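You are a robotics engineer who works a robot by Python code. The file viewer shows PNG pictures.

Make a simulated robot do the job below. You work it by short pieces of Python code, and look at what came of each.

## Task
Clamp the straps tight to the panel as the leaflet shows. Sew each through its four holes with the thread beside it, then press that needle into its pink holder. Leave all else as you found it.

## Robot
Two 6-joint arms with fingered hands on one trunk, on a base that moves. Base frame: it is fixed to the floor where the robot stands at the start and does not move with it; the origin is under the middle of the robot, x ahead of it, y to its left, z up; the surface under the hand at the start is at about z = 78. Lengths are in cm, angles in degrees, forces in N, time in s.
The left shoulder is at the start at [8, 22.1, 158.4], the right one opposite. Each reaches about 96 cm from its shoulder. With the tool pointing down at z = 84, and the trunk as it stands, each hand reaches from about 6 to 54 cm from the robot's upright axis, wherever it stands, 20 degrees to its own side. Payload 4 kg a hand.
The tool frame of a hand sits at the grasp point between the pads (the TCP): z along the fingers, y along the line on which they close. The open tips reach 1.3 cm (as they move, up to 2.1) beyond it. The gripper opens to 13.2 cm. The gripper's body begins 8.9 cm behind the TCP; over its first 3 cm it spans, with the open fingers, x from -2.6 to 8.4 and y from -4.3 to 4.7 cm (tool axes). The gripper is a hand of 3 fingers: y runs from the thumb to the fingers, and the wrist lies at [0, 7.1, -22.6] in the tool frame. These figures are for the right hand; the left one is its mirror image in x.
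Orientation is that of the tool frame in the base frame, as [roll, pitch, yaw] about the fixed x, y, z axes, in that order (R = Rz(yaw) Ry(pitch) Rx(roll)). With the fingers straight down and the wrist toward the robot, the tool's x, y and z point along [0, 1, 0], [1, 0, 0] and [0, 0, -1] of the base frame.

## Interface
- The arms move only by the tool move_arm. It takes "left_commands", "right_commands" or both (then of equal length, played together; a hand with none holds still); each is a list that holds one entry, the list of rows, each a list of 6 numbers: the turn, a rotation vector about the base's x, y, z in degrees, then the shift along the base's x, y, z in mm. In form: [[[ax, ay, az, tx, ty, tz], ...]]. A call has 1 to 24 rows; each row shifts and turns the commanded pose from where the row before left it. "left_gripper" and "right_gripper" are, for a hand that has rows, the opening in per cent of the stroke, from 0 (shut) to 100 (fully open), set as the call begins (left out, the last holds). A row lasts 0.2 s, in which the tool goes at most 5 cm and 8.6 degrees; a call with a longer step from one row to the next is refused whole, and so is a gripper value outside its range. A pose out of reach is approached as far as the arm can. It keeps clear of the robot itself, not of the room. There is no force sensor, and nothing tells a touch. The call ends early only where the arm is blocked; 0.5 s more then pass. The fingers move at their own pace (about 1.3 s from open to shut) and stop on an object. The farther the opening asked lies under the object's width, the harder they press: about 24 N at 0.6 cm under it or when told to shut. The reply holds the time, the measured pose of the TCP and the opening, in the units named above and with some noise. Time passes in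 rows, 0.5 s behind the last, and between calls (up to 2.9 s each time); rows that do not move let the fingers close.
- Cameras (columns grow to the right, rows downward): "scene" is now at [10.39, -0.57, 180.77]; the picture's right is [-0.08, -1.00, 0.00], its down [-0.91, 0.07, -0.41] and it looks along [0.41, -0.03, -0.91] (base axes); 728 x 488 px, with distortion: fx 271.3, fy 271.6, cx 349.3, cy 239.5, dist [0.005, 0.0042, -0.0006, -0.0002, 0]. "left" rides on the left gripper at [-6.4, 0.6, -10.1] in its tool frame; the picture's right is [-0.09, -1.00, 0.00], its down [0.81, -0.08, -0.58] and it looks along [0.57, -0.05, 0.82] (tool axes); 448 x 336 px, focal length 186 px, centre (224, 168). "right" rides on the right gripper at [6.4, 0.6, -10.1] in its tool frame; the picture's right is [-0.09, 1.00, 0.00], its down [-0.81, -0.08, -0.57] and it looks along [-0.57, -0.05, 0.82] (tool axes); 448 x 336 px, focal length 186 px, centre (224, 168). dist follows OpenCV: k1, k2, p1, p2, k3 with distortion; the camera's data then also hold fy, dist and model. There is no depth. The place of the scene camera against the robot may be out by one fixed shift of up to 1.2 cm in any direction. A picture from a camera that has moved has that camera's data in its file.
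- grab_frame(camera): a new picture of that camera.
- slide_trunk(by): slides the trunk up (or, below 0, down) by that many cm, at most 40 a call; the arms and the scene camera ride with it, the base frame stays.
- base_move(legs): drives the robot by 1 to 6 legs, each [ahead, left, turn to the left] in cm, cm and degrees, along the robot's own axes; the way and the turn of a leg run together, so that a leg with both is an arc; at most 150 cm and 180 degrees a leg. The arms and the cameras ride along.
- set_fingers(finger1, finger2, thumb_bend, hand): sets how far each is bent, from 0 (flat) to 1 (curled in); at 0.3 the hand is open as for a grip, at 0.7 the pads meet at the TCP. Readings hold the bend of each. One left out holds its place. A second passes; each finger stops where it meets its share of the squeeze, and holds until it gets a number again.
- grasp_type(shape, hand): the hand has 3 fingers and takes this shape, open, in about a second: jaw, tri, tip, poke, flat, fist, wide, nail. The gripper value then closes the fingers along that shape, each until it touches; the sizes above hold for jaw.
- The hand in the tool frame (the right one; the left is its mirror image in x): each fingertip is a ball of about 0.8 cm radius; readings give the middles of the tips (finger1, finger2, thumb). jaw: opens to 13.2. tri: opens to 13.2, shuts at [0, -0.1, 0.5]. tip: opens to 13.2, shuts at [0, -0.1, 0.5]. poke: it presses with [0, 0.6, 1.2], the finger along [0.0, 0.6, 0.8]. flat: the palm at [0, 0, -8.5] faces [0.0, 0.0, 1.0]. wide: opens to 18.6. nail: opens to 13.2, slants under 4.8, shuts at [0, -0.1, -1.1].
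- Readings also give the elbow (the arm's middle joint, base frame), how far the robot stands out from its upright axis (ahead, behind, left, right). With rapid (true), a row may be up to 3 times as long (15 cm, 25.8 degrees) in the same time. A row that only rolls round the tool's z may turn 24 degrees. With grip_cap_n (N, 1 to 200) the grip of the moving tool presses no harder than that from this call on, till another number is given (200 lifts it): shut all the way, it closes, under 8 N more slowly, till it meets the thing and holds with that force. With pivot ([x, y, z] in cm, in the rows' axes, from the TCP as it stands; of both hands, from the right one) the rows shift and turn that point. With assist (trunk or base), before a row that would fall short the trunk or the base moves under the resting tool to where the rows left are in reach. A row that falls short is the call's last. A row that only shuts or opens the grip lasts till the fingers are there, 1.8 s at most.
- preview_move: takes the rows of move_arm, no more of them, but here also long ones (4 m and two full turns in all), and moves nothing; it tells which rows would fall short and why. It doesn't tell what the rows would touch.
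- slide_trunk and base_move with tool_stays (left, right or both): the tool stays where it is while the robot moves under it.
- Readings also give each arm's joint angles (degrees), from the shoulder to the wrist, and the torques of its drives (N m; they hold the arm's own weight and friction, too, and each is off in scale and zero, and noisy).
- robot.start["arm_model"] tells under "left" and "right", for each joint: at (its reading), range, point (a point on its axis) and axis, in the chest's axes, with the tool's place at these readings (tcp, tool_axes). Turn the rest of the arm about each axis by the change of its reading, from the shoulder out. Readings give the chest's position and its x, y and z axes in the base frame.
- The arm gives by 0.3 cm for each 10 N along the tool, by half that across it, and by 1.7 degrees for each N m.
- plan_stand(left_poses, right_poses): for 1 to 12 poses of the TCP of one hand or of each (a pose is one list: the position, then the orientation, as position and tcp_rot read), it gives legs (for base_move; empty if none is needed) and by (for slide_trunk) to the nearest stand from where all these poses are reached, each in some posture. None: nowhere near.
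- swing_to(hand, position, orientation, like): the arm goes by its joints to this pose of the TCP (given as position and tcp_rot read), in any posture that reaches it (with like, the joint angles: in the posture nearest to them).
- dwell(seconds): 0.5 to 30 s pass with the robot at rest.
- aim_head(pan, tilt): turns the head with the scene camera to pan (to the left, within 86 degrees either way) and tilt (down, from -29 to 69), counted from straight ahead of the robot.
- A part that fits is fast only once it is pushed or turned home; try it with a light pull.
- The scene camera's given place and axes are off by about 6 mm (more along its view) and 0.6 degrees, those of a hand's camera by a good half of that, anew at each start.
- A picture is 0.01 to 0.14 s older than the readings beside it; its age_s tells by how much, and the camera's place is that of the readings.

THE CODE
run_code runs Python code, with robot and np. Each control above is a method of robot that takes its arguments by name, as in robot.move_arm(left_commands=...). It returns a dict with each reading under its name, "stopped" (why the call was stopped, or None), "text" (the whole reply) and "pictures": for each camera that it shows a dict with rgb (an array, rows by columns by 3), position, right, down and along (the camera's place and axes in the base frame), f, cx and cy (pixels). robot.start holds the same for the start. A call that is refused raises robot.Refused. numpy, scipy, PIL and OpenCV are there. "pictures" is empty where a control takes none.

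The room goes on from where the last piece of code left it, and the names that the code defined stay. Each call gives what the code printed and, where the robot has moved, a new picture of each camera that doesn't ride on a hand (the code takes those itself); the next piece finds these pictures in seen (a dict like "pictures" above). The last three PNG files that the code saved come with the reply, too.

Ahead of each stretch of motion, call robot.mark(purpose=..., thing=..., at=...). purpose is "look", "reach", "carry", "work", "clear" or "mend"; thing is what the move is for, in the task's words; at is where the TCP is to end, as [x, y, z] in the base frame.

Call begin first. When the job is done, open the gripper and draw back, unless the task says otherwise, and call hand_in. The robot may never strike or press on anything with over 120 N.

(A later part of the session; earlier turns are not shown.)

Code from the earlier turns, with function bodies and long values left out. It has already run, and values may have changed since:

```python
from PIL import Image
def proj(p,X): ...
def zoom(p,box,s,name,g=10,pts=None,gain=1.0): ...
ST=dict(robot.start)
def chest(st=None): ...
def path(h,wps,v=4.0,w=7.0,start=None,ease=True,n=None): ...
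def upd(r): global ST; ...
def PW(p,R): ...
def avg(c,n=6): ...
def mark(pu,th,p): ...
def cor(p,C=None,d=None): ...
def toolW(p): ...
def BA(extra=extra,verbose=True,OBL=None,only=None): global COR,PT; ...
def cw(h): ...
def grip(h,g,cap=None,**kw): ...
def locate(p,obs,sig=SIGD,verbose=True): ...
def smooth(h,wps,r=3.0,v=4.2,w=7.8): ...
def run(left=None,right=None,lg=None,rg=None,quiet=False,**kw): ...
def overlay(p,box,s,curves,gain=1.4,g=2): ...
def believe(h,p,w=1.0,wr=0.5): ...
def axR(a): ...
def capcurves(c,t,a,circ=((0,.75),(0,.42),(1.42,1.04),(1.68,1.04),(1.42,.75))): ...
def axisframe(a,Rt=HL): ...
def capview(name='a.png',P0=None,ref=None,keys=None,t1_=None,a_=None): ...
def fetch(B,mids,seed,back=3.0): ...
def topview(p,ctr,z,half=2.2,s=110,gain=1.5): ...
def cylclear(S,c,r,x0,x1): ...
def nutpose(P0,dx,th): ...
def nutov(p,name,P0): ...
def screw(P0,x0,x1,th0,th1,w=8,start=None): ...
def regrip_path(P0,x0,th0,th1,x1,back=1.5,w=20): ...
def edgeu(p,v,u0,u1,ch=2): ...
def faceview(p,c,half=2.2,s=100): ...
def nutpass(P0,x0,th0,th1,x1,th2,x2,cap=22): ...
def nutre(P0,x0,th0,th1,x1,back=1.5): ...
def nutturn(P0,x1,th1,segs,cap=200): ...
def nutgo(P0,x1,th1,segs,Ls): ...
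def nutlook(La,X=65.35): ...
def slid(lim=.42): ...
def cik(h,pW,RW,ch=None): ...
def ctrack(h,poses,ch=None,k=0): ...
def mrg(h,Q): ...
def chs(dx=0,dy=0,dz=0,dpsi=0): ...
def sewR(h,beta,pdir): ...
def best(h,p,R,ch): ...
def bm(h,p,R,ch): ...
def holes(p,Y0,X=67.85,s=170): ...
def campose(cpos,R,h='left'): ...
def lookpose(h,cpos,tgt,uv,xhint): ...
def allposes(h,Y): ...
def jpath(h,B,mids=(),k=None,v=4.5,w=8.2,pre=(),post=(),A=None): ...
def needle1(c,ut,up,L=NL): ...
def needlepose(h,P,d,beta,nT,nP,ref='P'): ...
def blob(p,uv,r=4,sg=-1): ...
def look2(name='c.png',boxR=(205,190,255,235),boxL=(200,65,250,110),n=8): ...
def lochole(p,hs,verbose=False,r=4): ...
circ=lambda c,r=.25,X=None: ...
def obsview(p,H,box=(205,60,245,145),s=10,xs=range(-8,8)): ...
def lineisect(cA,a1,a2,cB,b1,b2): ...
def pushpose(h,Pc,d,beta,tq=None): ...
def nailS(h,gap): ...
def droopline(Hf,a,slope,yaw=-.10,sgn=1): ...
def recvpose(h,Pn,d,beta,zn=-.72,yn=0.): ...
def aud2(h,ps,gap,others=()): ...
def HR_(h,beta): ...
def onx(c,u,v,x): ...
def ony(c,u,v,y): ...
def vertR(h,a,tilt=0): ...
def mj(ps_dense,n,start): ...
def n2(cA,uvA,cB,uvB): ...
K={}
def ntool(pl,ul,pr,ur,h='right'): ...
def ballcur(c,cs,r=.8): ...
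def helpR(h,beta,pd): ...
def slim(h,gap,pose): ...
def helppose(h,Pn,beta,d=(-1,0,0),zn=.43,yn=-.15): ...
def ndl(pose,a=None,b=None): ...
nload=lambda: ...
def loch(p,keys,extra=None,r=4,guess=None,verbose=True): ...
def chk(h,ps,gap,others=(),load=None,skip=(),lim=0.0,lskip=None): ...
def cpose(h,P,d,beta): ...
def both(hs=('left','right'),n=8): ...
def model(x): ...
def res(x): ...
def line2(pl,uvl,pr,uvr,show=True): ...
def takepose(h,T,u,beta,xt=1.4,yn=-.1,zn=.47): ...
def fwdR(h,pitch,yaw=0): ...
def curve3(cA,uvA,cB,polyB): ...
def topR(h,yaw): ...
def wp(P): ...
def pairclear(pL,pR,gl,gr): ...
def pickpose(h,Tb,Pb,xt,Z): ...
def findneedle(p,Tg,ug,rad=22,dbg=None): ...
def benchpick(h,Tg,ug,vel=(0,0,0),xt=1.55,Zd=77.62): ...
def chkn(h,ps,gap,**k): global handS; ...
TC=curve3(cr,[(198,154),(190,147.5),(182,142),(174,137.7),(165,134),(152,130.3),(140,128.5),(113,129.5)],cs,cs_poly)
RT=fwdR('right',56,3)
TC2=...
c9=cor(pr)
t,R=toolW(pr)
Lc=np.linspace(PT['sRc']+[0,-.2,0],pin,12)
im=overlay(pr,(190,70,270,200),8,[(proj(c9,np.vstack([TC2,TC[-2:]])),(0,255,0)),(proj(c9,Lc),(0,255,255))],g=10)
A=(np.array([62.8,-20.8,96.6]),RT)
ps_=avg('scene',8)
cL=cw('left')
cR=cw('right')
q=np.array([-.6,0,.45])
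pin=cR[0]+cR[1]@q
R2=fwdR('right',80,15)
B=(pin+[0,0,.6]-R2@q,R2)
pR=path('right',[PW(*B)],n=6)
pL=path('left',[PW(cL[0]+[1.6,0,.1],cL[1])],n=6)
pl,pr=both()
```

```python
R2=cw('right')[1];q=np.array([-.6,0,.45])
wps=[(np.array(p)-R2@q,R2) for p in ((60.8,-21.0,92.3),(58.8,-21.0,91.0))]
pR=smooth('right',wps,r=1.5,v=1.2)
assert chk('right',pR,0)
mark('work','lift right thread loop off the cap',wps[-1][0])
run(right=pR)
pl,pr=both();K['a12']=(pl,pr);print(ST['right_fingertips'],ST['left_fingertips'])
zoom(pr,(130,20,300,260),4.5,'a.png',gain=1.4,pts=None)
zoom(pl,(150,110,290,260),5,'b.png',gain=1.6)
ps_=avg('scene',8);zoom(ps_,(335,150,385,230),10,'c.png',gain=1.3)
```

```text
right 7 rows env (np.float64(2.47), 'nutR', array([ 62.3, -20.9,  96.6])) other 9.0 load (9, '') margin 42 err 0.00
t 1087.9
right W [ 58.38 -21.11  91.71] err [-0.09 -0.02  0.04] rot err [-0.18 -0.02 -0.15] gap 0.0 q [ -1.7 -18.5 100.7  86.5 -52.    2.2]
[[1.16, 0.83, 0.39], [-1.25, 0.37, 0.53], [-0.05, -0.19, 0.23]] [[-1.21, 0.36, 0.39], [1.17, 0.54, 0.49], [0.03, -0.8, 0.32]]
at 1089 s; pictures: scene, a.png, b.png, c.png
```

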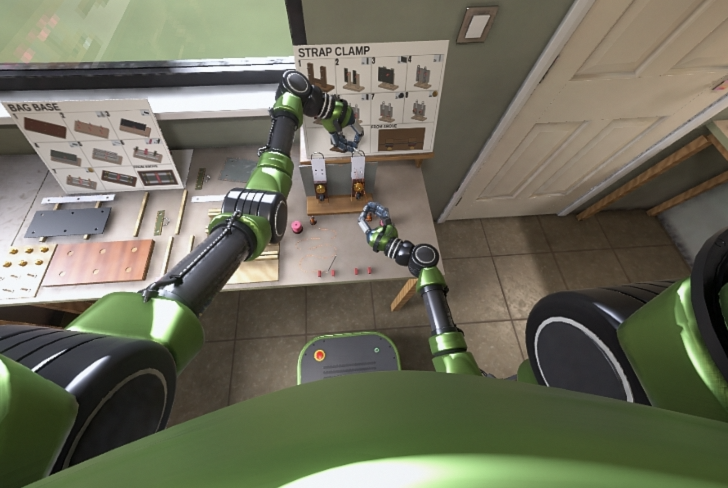

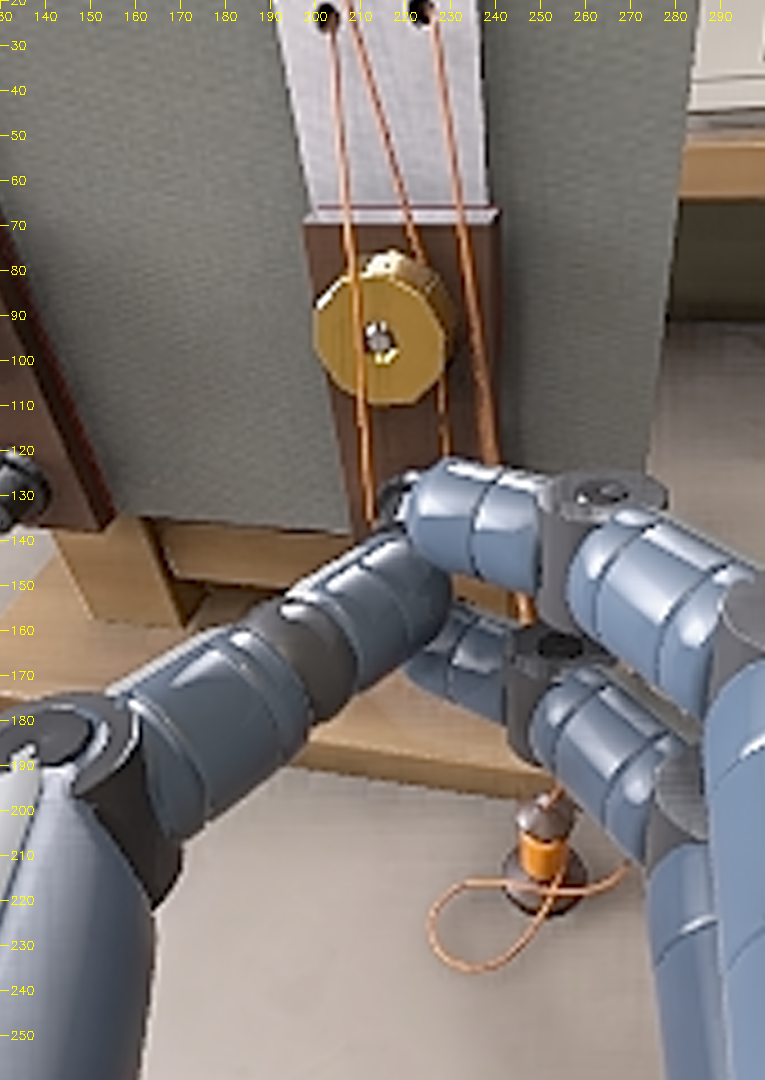

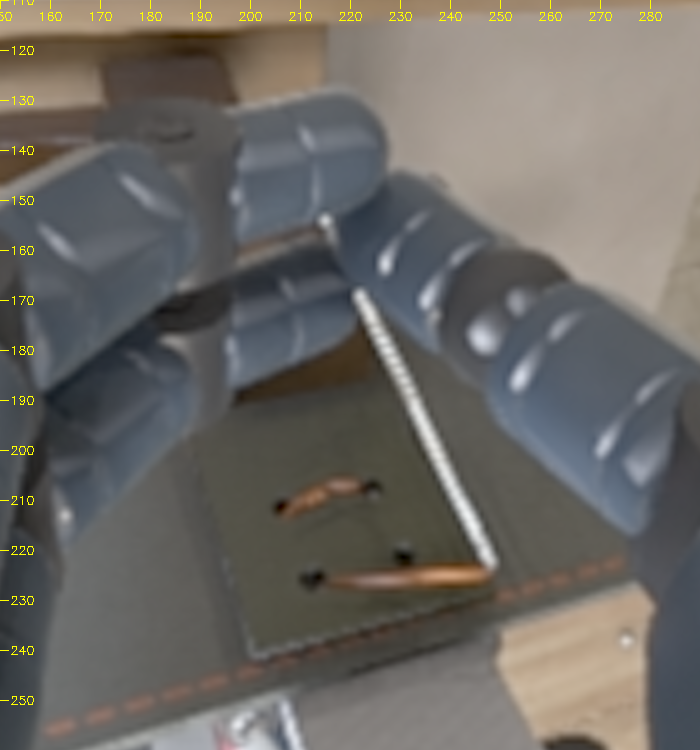

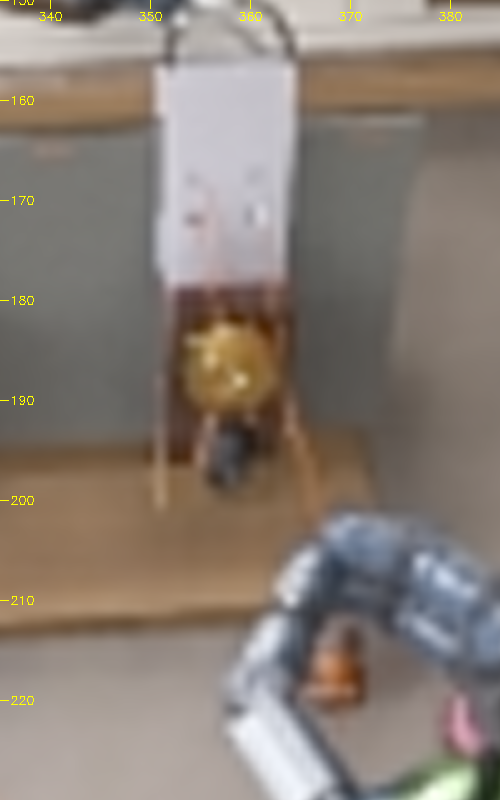

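```python
locate(pr,{'sRc':(202.5,23.5),'sRd':(223.5,22.3),'RuT':(214.2,95.6),'LlT':(133,129)} if False else {'sRc':(202.5,23.5),'sRd':(223.5,22.3),'RuT':(214.2,95.6)})
ps_['d']=np.zeros(6);locate(ps_,{'sRa':(354.3,167.8),'sRb':(360.4,167.6),'sRc':(354.4,171.8),'sRd':(360.2,171.6)})
cr,cs=cor(pr),cor(ps_)
for uv in [(207.5,70),(209,88),(210.5,110),(211.5,122),(212.5,134)]:
    print(uv,[(onx(cr,*uv,x).round(2).tolist(),proj(cs,onx(cr,*uv,x)).round(1).tolist()) for x in (65.2,65.6,66.0)])
for uv in [(223,76),(228.5,105),(229.3,120),(235,90),(238.5,120)]:
    print(uv,[(onx(cr,*uv,x).round(2).tolist(),proj(cs,onx(cr,*uv,x)).round(1).tolist()) for x in (66.0,66.4,66.78)])
ps_=avg('scene',24);zoom(ps_,(345,165,372,208),22,'c.png',gain=1.3,g=5)
zoom(pr,(190,60,250,145),11,'a.png',gain=1.5)
```

```text
locate [ 0.04 -0.03 -0.    0.    0.03 -0.04] res px [ 0.3  0.5 -0.  -0.3 -0.1 -0.3]
locate [ 0.   -0.01  0.   -0.04 -0.05 -0.03] res px [ 0.1  0.1 -0.  -0.1 -0.   0.   0.  -0.2]
(207.5, 70) [([65.2, -18.46, 94.69], [357.6, 184.3]), ([65.6, -18.31, 94.56], [357.0, 183.5]), ([66.0, -18.16, 94.43], [356.4, 182.8])]
(209, 88) [([65.2, -18.36, 93.2], [357.1, 187.2]), ([65.6, -18.21, 93.03], [356.5, 186.5]), ([66.0, -18.06, 92.86], [355.9, 185.8])]
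(210.5, 110) [([65.2, -18.19, 91.07], [356.4, 191.2]), ([65.6, -18.03, 90.84], [355.8, 190.6]), ([66.0, -17.87, 90.62], [355.2, 190.0])]
(211.5, 122) [([65.2, -18.09, 89.73], [356.0, 193.6]), ([65.6, -17.94, 89.47], [355.4, 193.1]), ([66.0, -17.78, 89.21], [354.8, 192.5])]
(212.5, 134) [([65.2, -17.99, 88.24], [355.6, 196.2]), ([65.6, -17.83, 87.94], [355.0, 195.7]), ([66.0, -17.67, 87.64], [354.4, 195.3])]
(223, 76) [([66.0, -19.52, 93.93], [360.7, 183.5]), ([66.4, -19.4, 93.78], [360.2, 182.7]), ([66.78, -19.29, 93.64], [359.7, 182.0])]
(228.5, 105) [([66.0, -19.81, 91.23], [361.2, 188.5]), ([66.4, -19.7, 91.03], [360.8, 187.9]), ([66.78, -19.6, 90.83], [360.3, 187.3])]
(229.3, 120) [([66.0, -19.77, 89.58], [360.9, 191.5]), ([66.4, -19.66, 89.33], [360.4, 191.0]), ([66.78, -19.56, 89.09], [360.0, 190.5])]
(235, 90) [([66.0, -20.53, 92.71], [363.7, 185.6]), ([66.4, -20.44, 92.54], [363.3, 185.0]), ([66.78, -20.35, 92.37], [362.9, 184.3])]
(238.5, 120) [([66.0, -20.74, 89.64], [363.9, 191.3]), ([66.4, -20.66, 89.39], [363.5, 190.7]), ([66.78, -20.57, 89.15], [363.1, 190.2])]
at 1093 s; pictures: c.png, a.png
```

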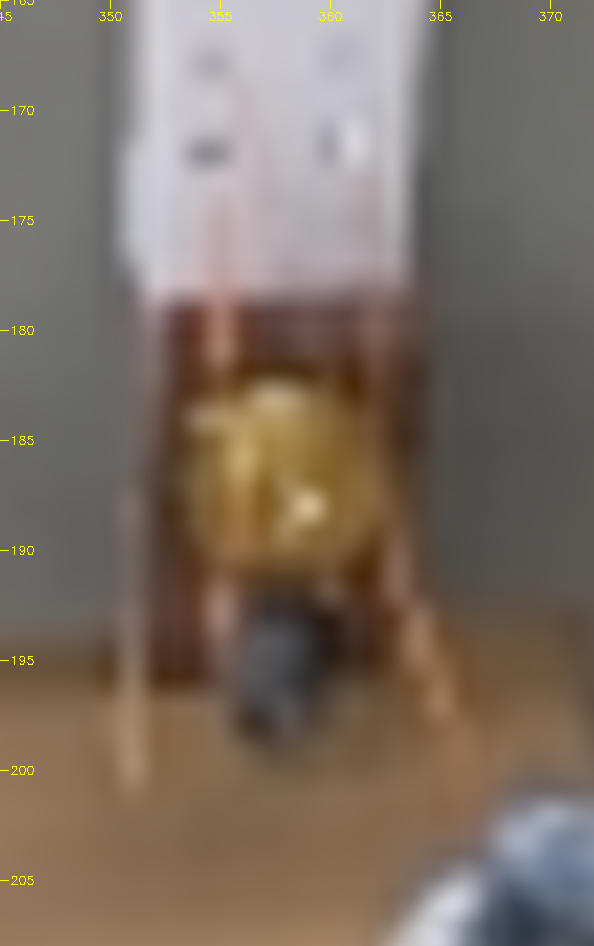

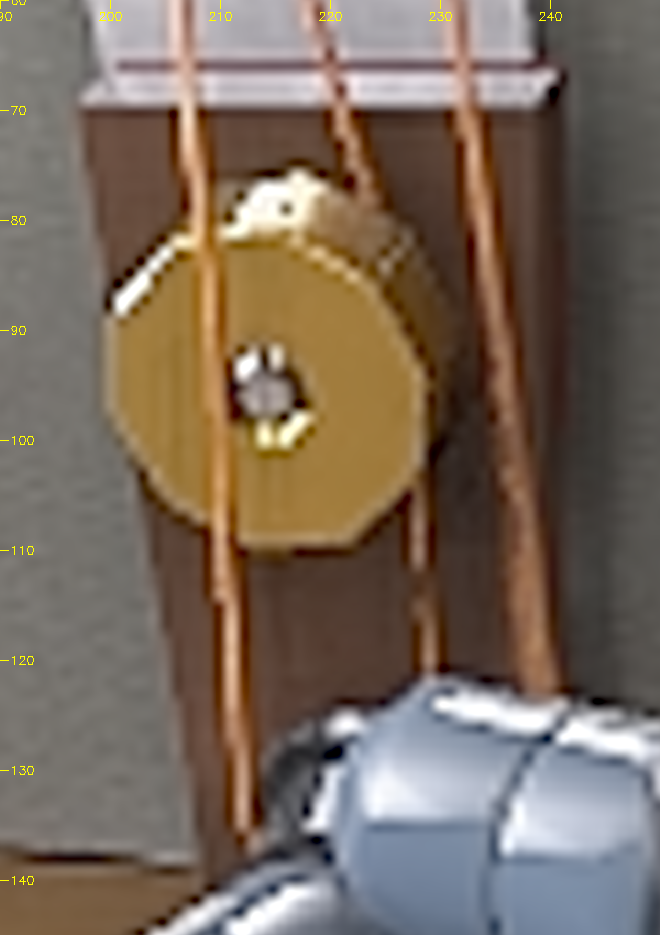

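```python
mark('mend','right thread loop caught under the cap',(65.5,-18,88.6))
r=upd(robot.set_fingers(finger1=0.655,finger2=0.45,thumb_bend=0.655,hand='right'))
print(r['right_fingertips'],r['right_bend'],r['left_fingertips'])
```

```text
[[1.18, 1.67, 0.51], [-1.22, 1.11, 0.66], [0.0, -1.35, 0.37]] [0.65, 0.67, 0.67] [[-1.21, 0.36, 0.39], [1.17, 0.54, 0.49], [0.03, -0.8, 0.32]]
at 1094 s; pictures: scene
```

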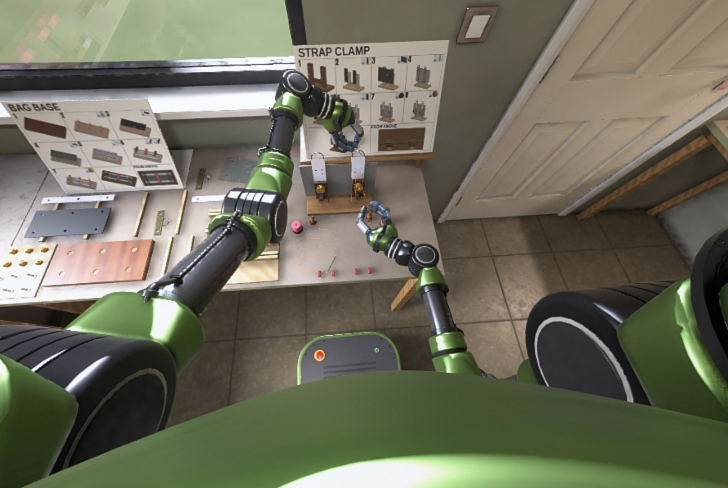

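```python
r=robot.grab_frame(camera='right');print({k:v for k,v in r.items() if k not in ('pictures','text')})
pl,pr=both()
zoom(pr,(130,60,340,260),4.5,'a.png',gain=1.4,pts=None)
zoom(pl,(150,110,290,260),5,'b.png',gain=1.6)
```

```text
{'stopped': None, 'taken': ''}
at 1097 s; pictures: a.png, b.png
```

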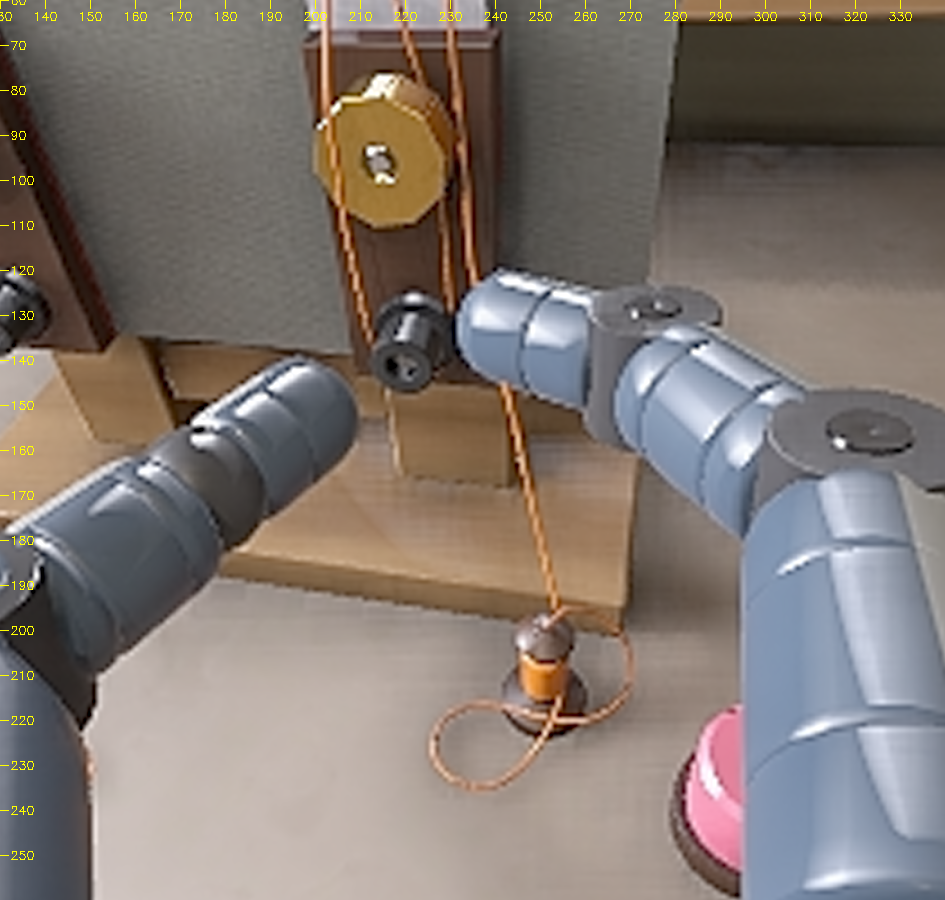

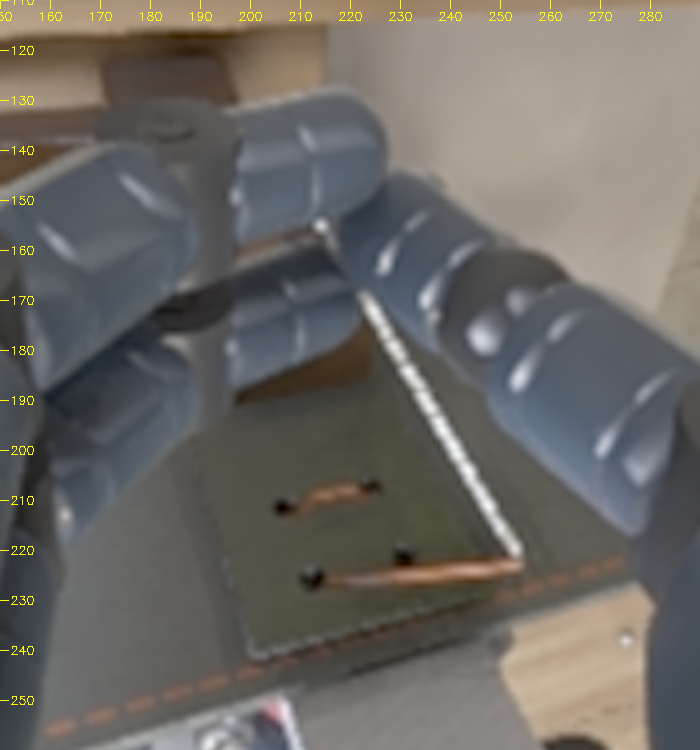

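```python
locate(pr,{'sRc':blob(pr,(202.5,23.5),3),'RuT':(214.2,95.6)})
believe('right',pr)
R3=fwdR('right',86,4);P3=np.array([65.98,-17.75,89.72])-R3@[1.2,0,.52];print(P3,[ (P3+R3@np.array(x)).round(2) for x in ([1.2,1.65,.51],[0,-1.6,.4],[-1.2,5.2,1.2])])
pR=smooth('right',[(P3-3.0*R3[:,2],R3),(P3-1.2*R3[:,2],R3)],r=1.5,v=2)
print(chk('right',pR,1.6))
mark('mend','right thread loop caught under the cap',P3)
r=run(right=pR);print(r['right_fingertips'],r['right_bend'])
pr=avg('right');K['a13']=pr
zoom(pr,(150,40,320,220),5.5,'a.png',gain=1.4,pts=None)
pr['d']=np.zeros(6);print({k:proj(cor(pr),PT[k]).round(1) for k in ['sRc','sRd','RuT','RlT']})
```

```text
locate [ 0.03 -0.03 -0.03  0.01  0.05 -0.04] res px [ 0.2  0.2 -0.1 -0.3]
[ 65.38 -17.79  88.56] [array([ 66.09, -19.4 ,  89.72]), array([ 65.67, -16.17,  88.53]), array([ 66.85, -22.9 ,  87.28])]
right 5 rows env (np.float64(-0.49), 'capR', array([ 64.2, -17.9,  88.6])) other 9.0 load (9, '') margin 49 err 0.01
False
t 1098.5
right W [ 64.06 -17.76  88.62] err [-0.12  0.12 -0.03] rot err [-0.14 -0.05 -0.06] gap 2.0 q [-15.5  -9.3  83.5 112.7 -30.1 -25.1]
[[1.18, 1.67, 0.51], [-1.26, 4.98, 0.51], [0.02, -1.67, 0.4]] [0.65, 0.45, 0.65]
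{'sRc': array([208. , -22.7]), 'sRd': array([241.9, -28.3]), 'RuT': array([232.4,  87.1]), 'RlT': array([236.3, 155.8])}
at 1099 s; pictures: scene, a.png
```

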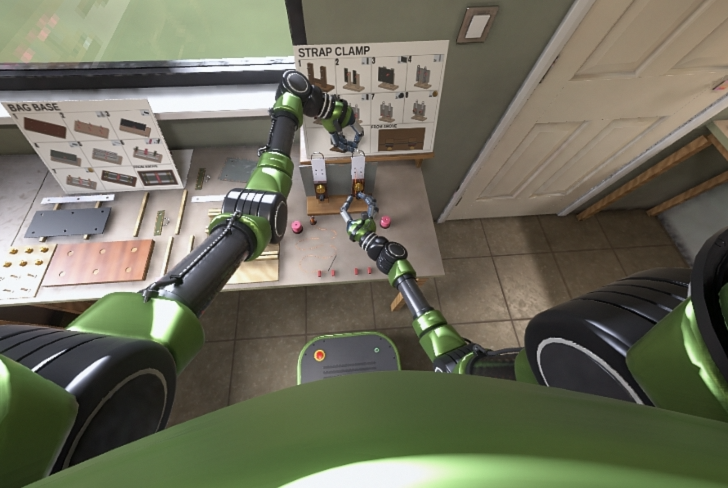

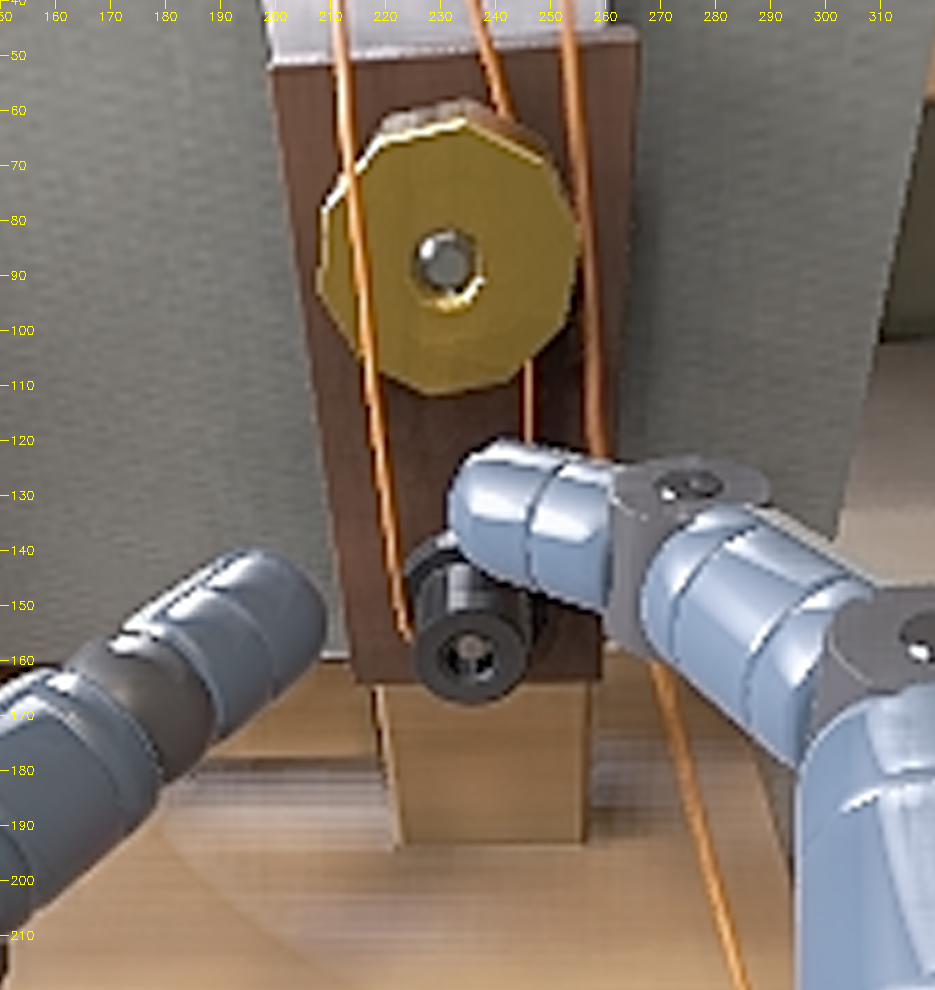

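```python
locate(pr,{'RuT':(230.6,87.5),'RlT':(235.3,157.5)})
cr=cor(pr);t,R=toolW(pr);print(t,cw('right')[0])
for uv in [(217,108),(219.3,125),(221.5,142),(223.6,155)]: print([onx(cr,*uv,x).round(2) for x in (65.2,65.6)])
pR=path('right',[PW(P3+[.08,.05,0],R3)],n=3)
r=run(right=pR)
r=upd(robot.set_fingers(finger1=0.725,thumb_bend=0.725,hand='right'));print(r['right_fingertips'],r['right_bend'])
pr=avg('right');K['a14']=pr
zoom(pr,(150,40,320,220),5.5,'a.png',gain=1.4,pts=None)
```

```text
locate [ 0.1  -0.08  0.01  0.04 -0.03 -0.01] res px [ 0.3  0.4 -0.1 -0.8]
[ 64.15 -17.84  88.64] [ 64.18 -17.88  88.64]
[array([ 65.2 , -17.76,  91.38]), array([ 65.6 , -17.71,  91.23])]
[array([ 65.2 , -17.78,  90.23]), array([ 65.6 , -17.73,  90.04])]
[array([ 65.2 , -17.8 ,  88.93]), array([ 65.6 , -17.74,  88.68])]
[array([ 65.2 , -17.84,  87.81]), array([ 65.6 , -17.79,  87.52])]
t 1102.7
right W [ 65.12 -17.71  88.53] err [-0.34  0.03 -0.03] rot err [-0.22 -0.15 -0.07] gap 1.96 q [-15.1  -7.4  81.4 112.6 -30.5 -25.1]
[[1.2, 1.54, 0.51], [-1.26, 4.98, 0.51], [0.07, -0.76, 0.35]] [0.66, 0.45, 0.71]
at 1104 s; pictures: scene, a.png
```

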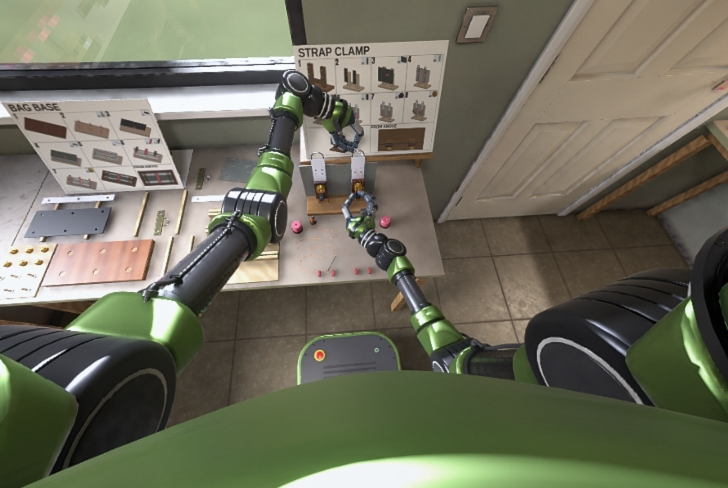

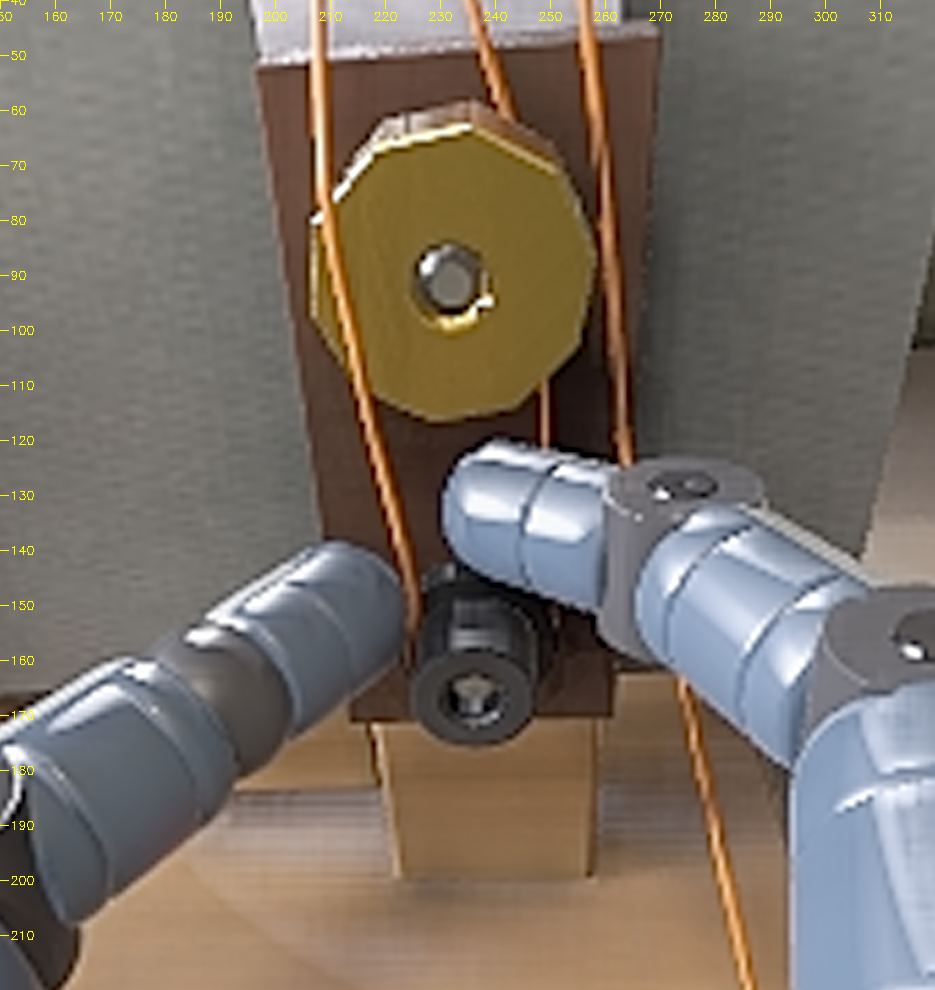

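```python
c=cw('right')
r=run(right=[PW(c[0]+[-.3,0,0],c[1])]*3);print(r['right_fingertips'],r['right_bend'])
pr=avg('right');K['a15']=pr
zoom(pr,(150,40,320,220),5.5,'a.png',gain=1.4,pts=None)
```

```text
t 1107.3
right W [ 65.12 -17.66  88.63] err [-0.03  0.09  0.07] rot err [-0.2  -0.12 -0.19] gap 0.92 q [-15.2  -7.6  81.7 112.7 -30.4 -25.2]
[[1.17, 1.53, 0.64], [-1.26, 4.98, 0.51], [0.06, -0.61, 0.28]] [0.66, 0.45, 0.72]
at 1107 s; pictures: scene, a.png
```

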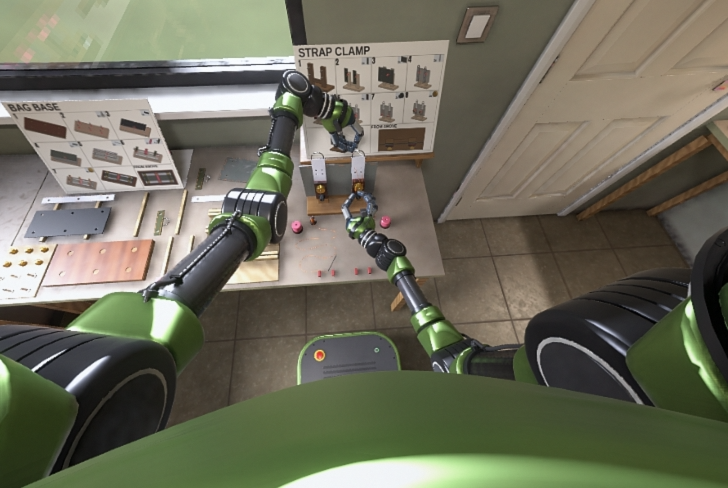

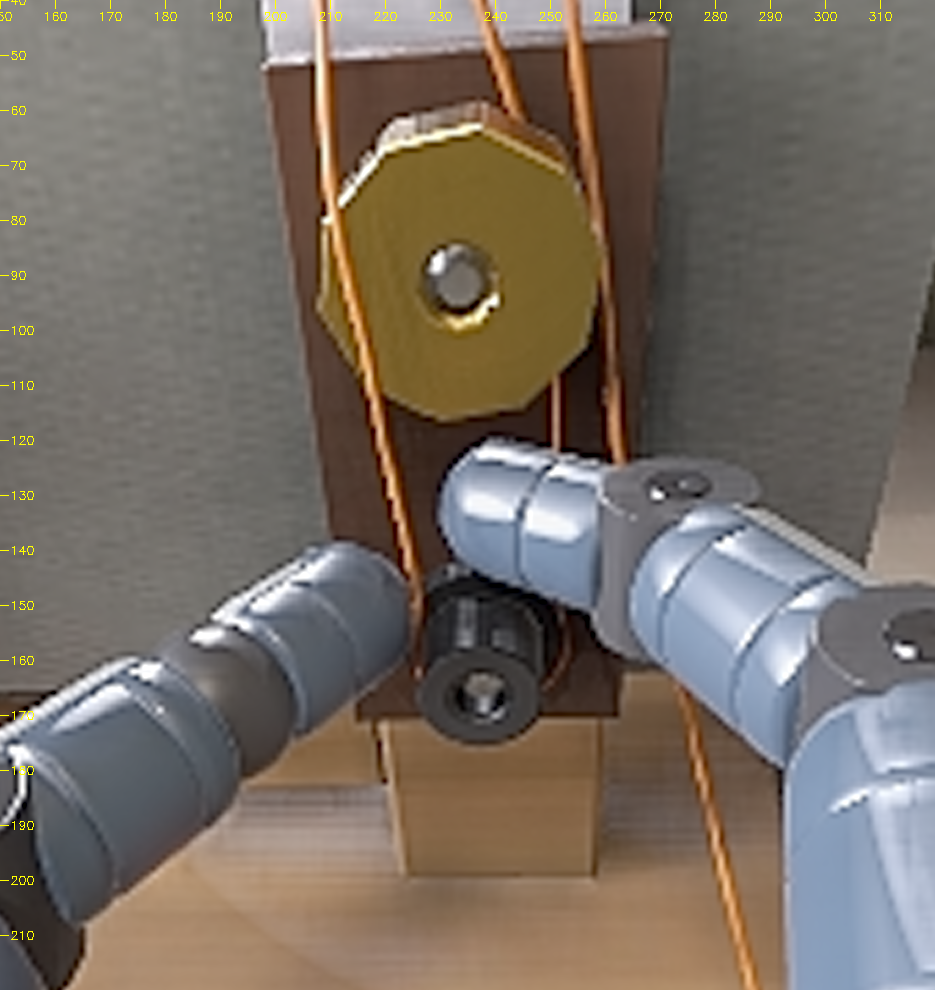

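```python
c=cw('right');q=np.array([1.17,1.0,.6]);fb=c[0]+c[1]@q
R4=fwdR('right',93,-2);B=(fb+[-.22,0,0]-R4@q,R4);print(B[0],best('right',*B,chest()))
print('thumb',c[0]+c[1]@[0,-.6,.3],B[0]+R4@[0,-.6,.3])
pR=path('right',[PW(*B)],n=4)
r=run(right=pR);print(r['right_fingertips'],r['right_bend'])
pl,pr=both();K['a16']=pr
zoom(pr,(150,40,320,220),5.5,'a.png',gain=1.4,pts=None)
zoom(pl,(150,110,290,260),5,'b.png',gain=1.6)
```

```text
[ 65.18 -17.67  88.48] [-19, -5, 73, 141, -30, -56] m23 | [-19, -5, 73, -39, 30, 124] m48
thumb [ 65.42 -17.12  88.54] [ 65.5  -17.08  88.5 ]
t 1111.5
right W [ 65.04 -17.66  88.63] err [-0.15  0.01  0.14] rot err [-0.09  0.01 -0.05] gap 0.89 q [-19.8  -5.7  74.8 141.9 -28.9 -56.9]
[[1.17, 1.53, 0.64], [-1.26, 4.98, 0.51], [0.06, -0.61, 0.28]] [0.66, 0.45, 0.72]
at 1112 s; pictures: scene, a.png, b.png
```

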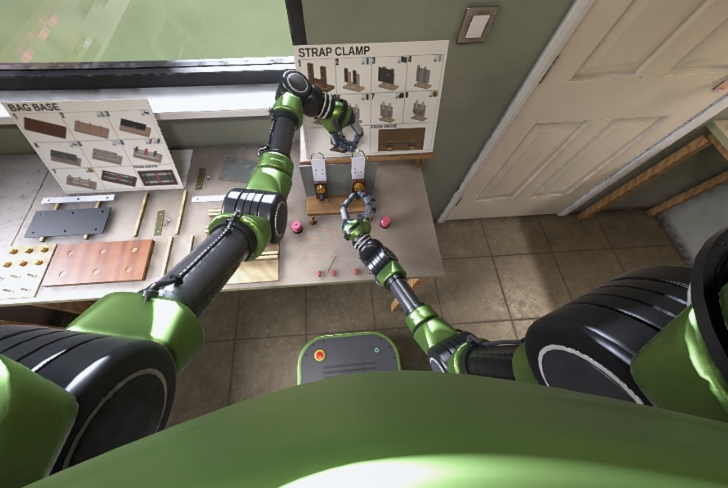

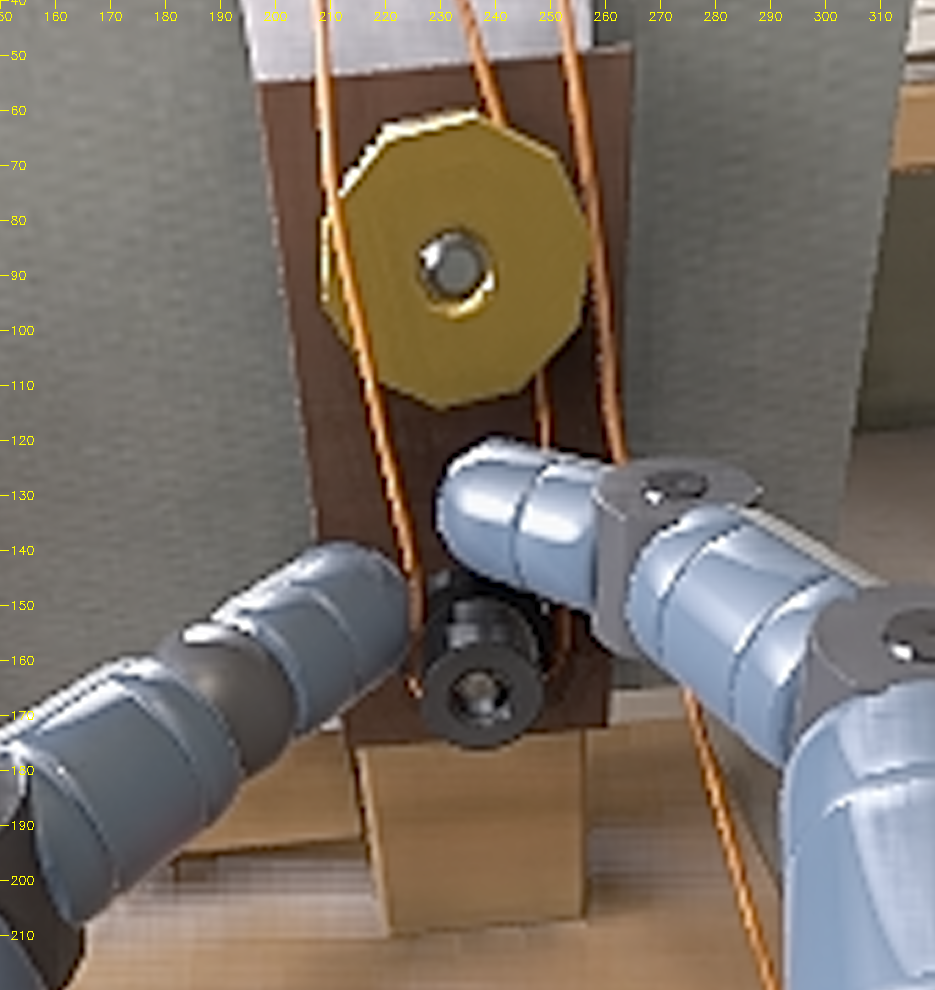

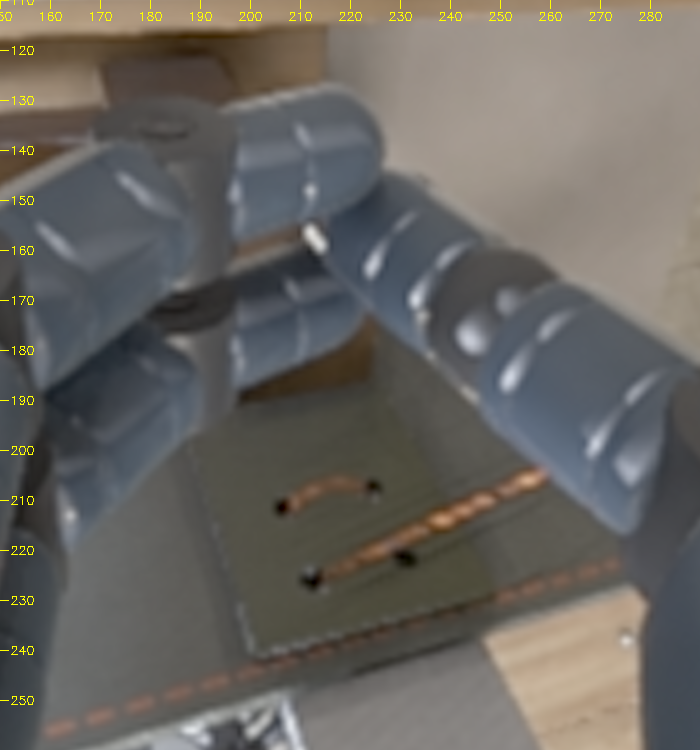

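```python
r=upd(robot.set_fingers(finger1=0.725,hand='right'));print(r['right_fingertips'],r['right_bend'],r['left_fingertips'])
pl,pr=both();K['a17']=pr
zoom(pr,(150,40,320,220),5.5,'a.png',gain=1.4,pts=None)
zoom(pl,(150,110,290,260),5,'b.png',gain=1.6)
```

```text
[[1.14, 0.64, 0.37], [-1.26, 4.98, 0.51], [0.06, -0.61, 0.28]] [0.71, 0.45, 0.72] [[-1.14, 0.42, 0.41], [1.15, 0.34, 0.49], [0.03, -0.55, 0.27]]
at 1116 s; pictures: scene, a.png, b.png
```

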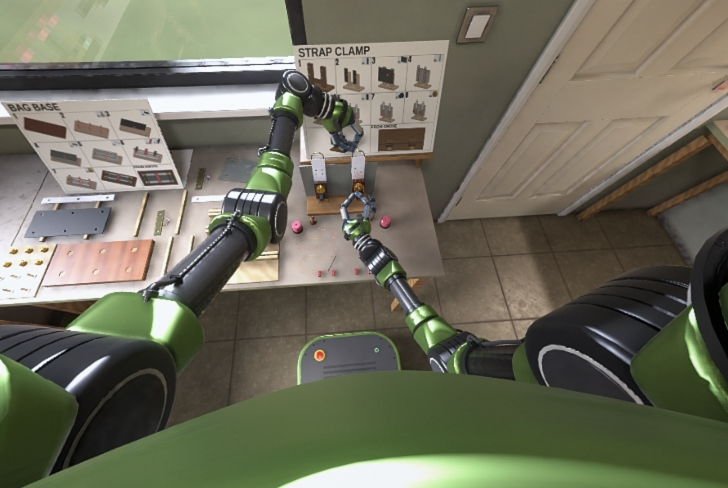

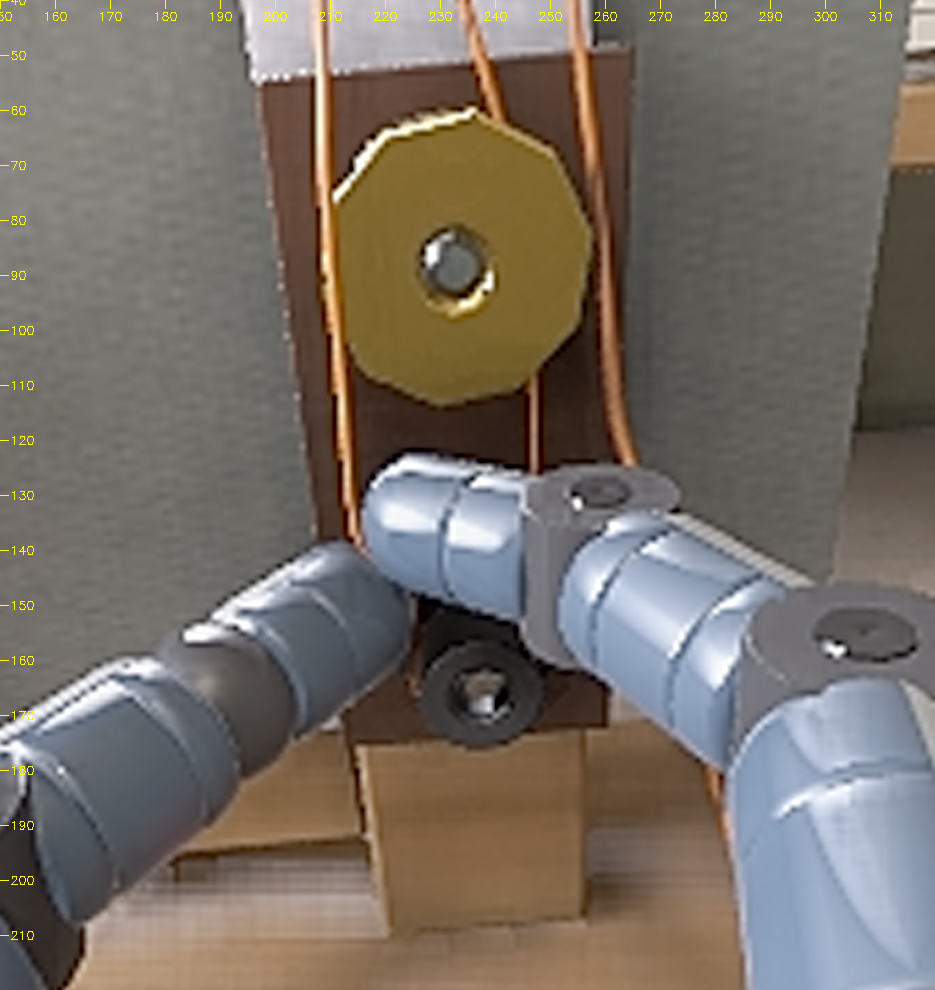

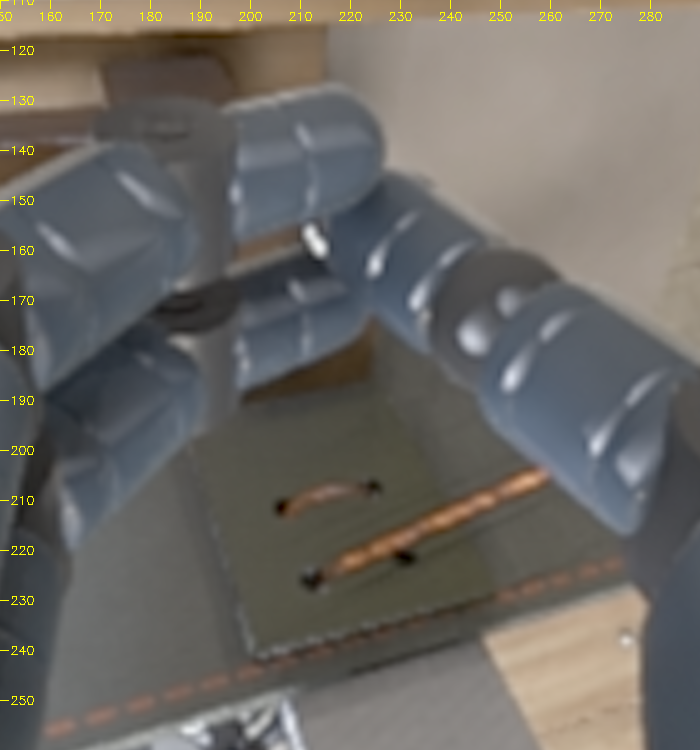

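```python
q=np.array([.6,0,.35]);R4=cw('right')[1];R5=fwdR('right',85,10);R6=fwdR('right',78,20)
wps=[(np.array(p)-R@q,R) for p,R in (((62.6,-18.2,88.9),fwdR('right',90,2)),((61.4,-21.3,91.0),R5))]
pR=smooth('right',wps,r=1.2,v=1.0,w=4)
chk('right',pR[2:],0)
mark('mend','right thread loop caught under the cap',wps[-1][0])
r=run(right=pR);print(r['right_fingertips'],r['left_fingertips'])
pl,pr=both();K['a18']=pr
zoom(pr,(130,20,320,240),4.5,'a.png',gain=1.4,pts=None)
zoom(pl,(150,110,290,260),5,'b.png',gain=1.6)
ps_=avg('scene',12);zoom(ps_,(340,160,385,220),14,'c.png',gain=1.3,g=5)
```

```text
right 6 rows env (np.float64(-0.32), 'capR', array([ 64. , -17.9,  88.4])) other 9.0 load (9, '') margin 35 err 0.00
t 1118.2
right W [ 60.96 -21.23  90.36] err [-0.04  0.14 -0.07] rot err [-0.2  -0.02  0.24] gap 0.11 q [ -4.5 -15.   92.2  97.6 -45.2 -11.5]
[[1.23, 0.53, 0.31], [-1.26, 4.98, 0.51], [0.06, -0.61, 0.28]] [[-1.14, 0.42, 0.41], [1.15, 0.34, 0.49], [0.03, -0.55, 0.27]]
at 1120 s; pictures: scene, a.png, b.png, c.png
```

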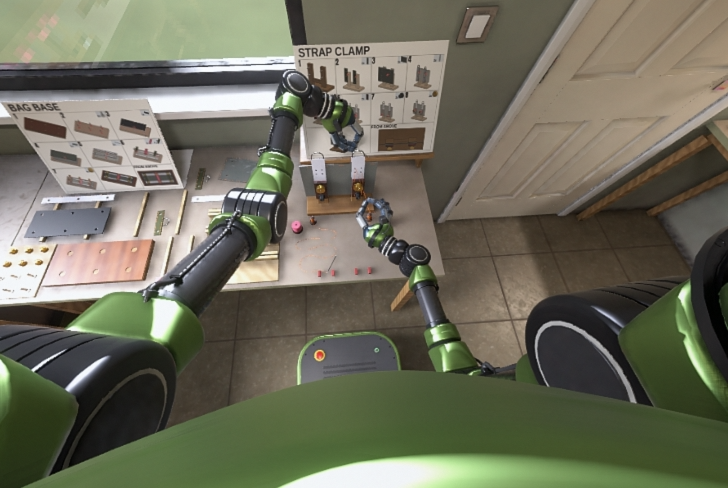

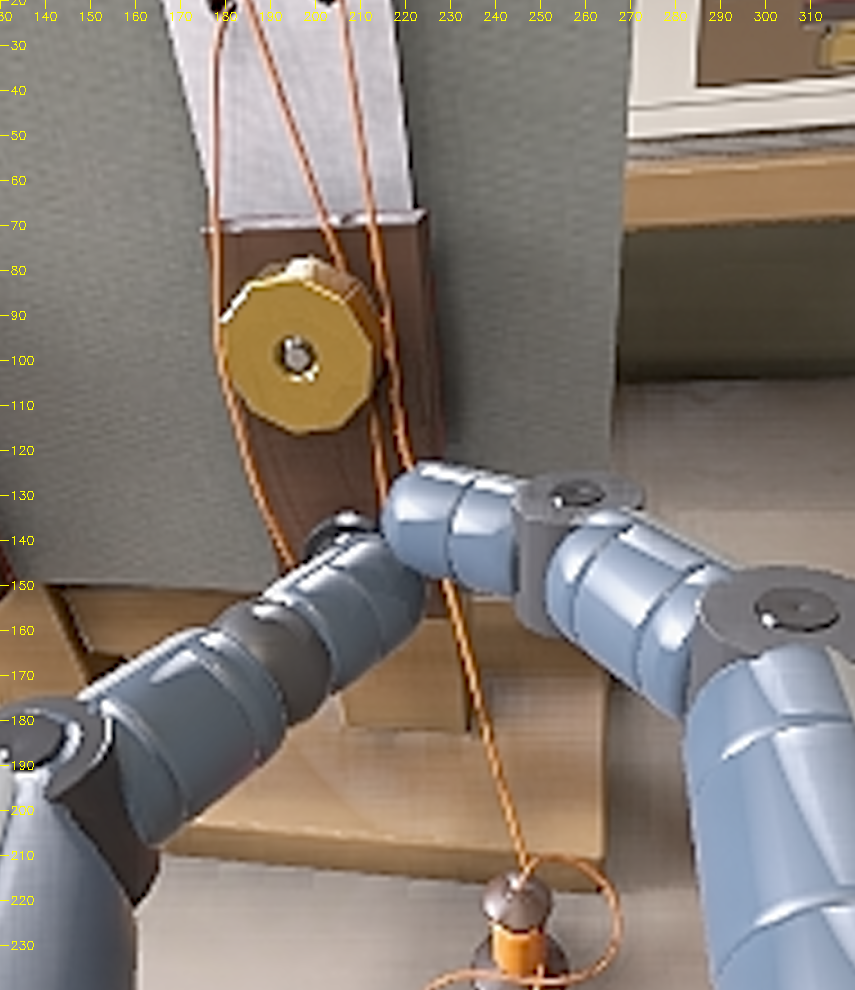

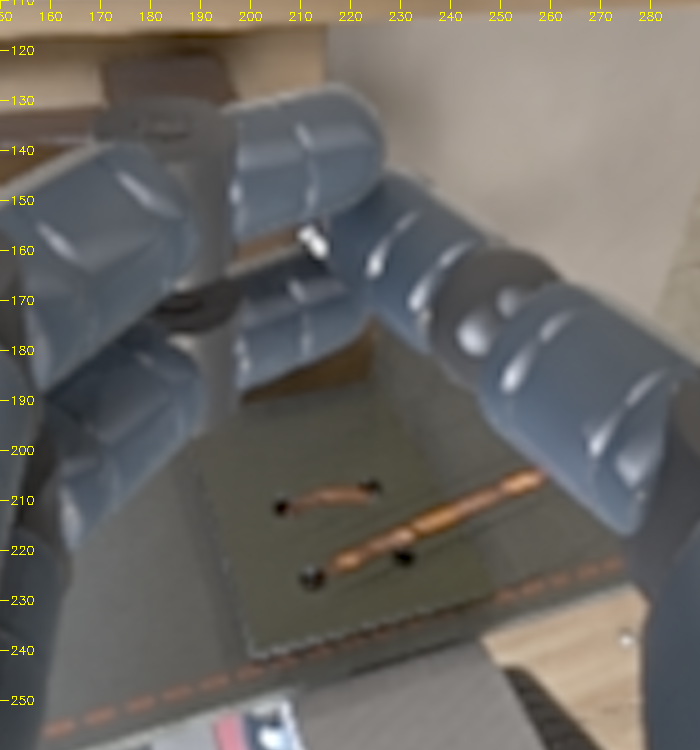

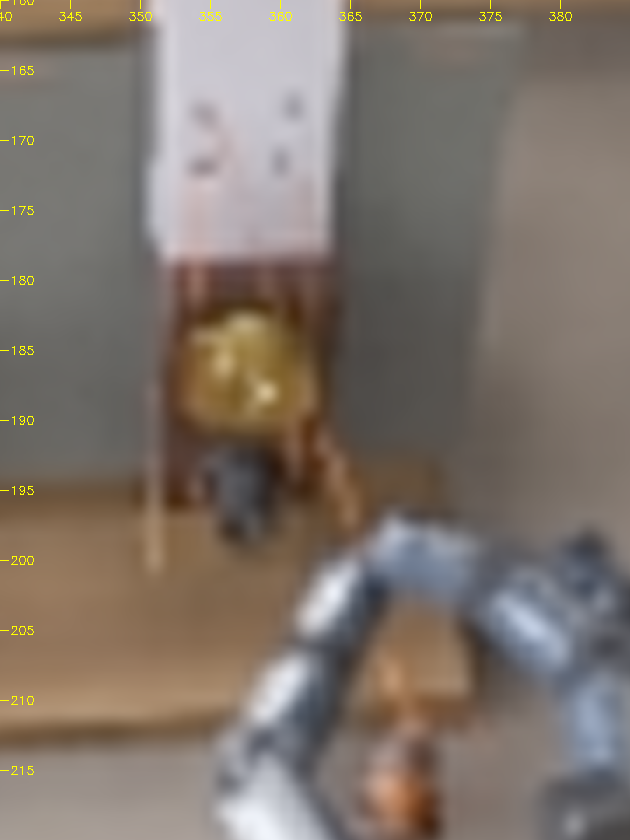

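```python
grip('right',4.0,cap=20)
pl,pr=both(n=12);K['a19']=(pl,pr)
zoom(pr,(160,10,260,190),6,'a.png',gain=1.6,pts=None)
zoom(pl,(150,110,340,260),5,'b.png',gain=1.6)
ps_=avg('scene',16);zoom(ps_,(340,160,385,220),14,'c.png',gain=1.3,g=5)
```

```text
t 1123.4 gap 3.99 [[1.17, 2.81, 0.53], [-1.2, 2.92, 0.59], [-0.07, -2.86, 0.35]] [0.58, 0.57, 0.58]
at 1125 s; pictures: scene, a.png, b.png, c.png
```

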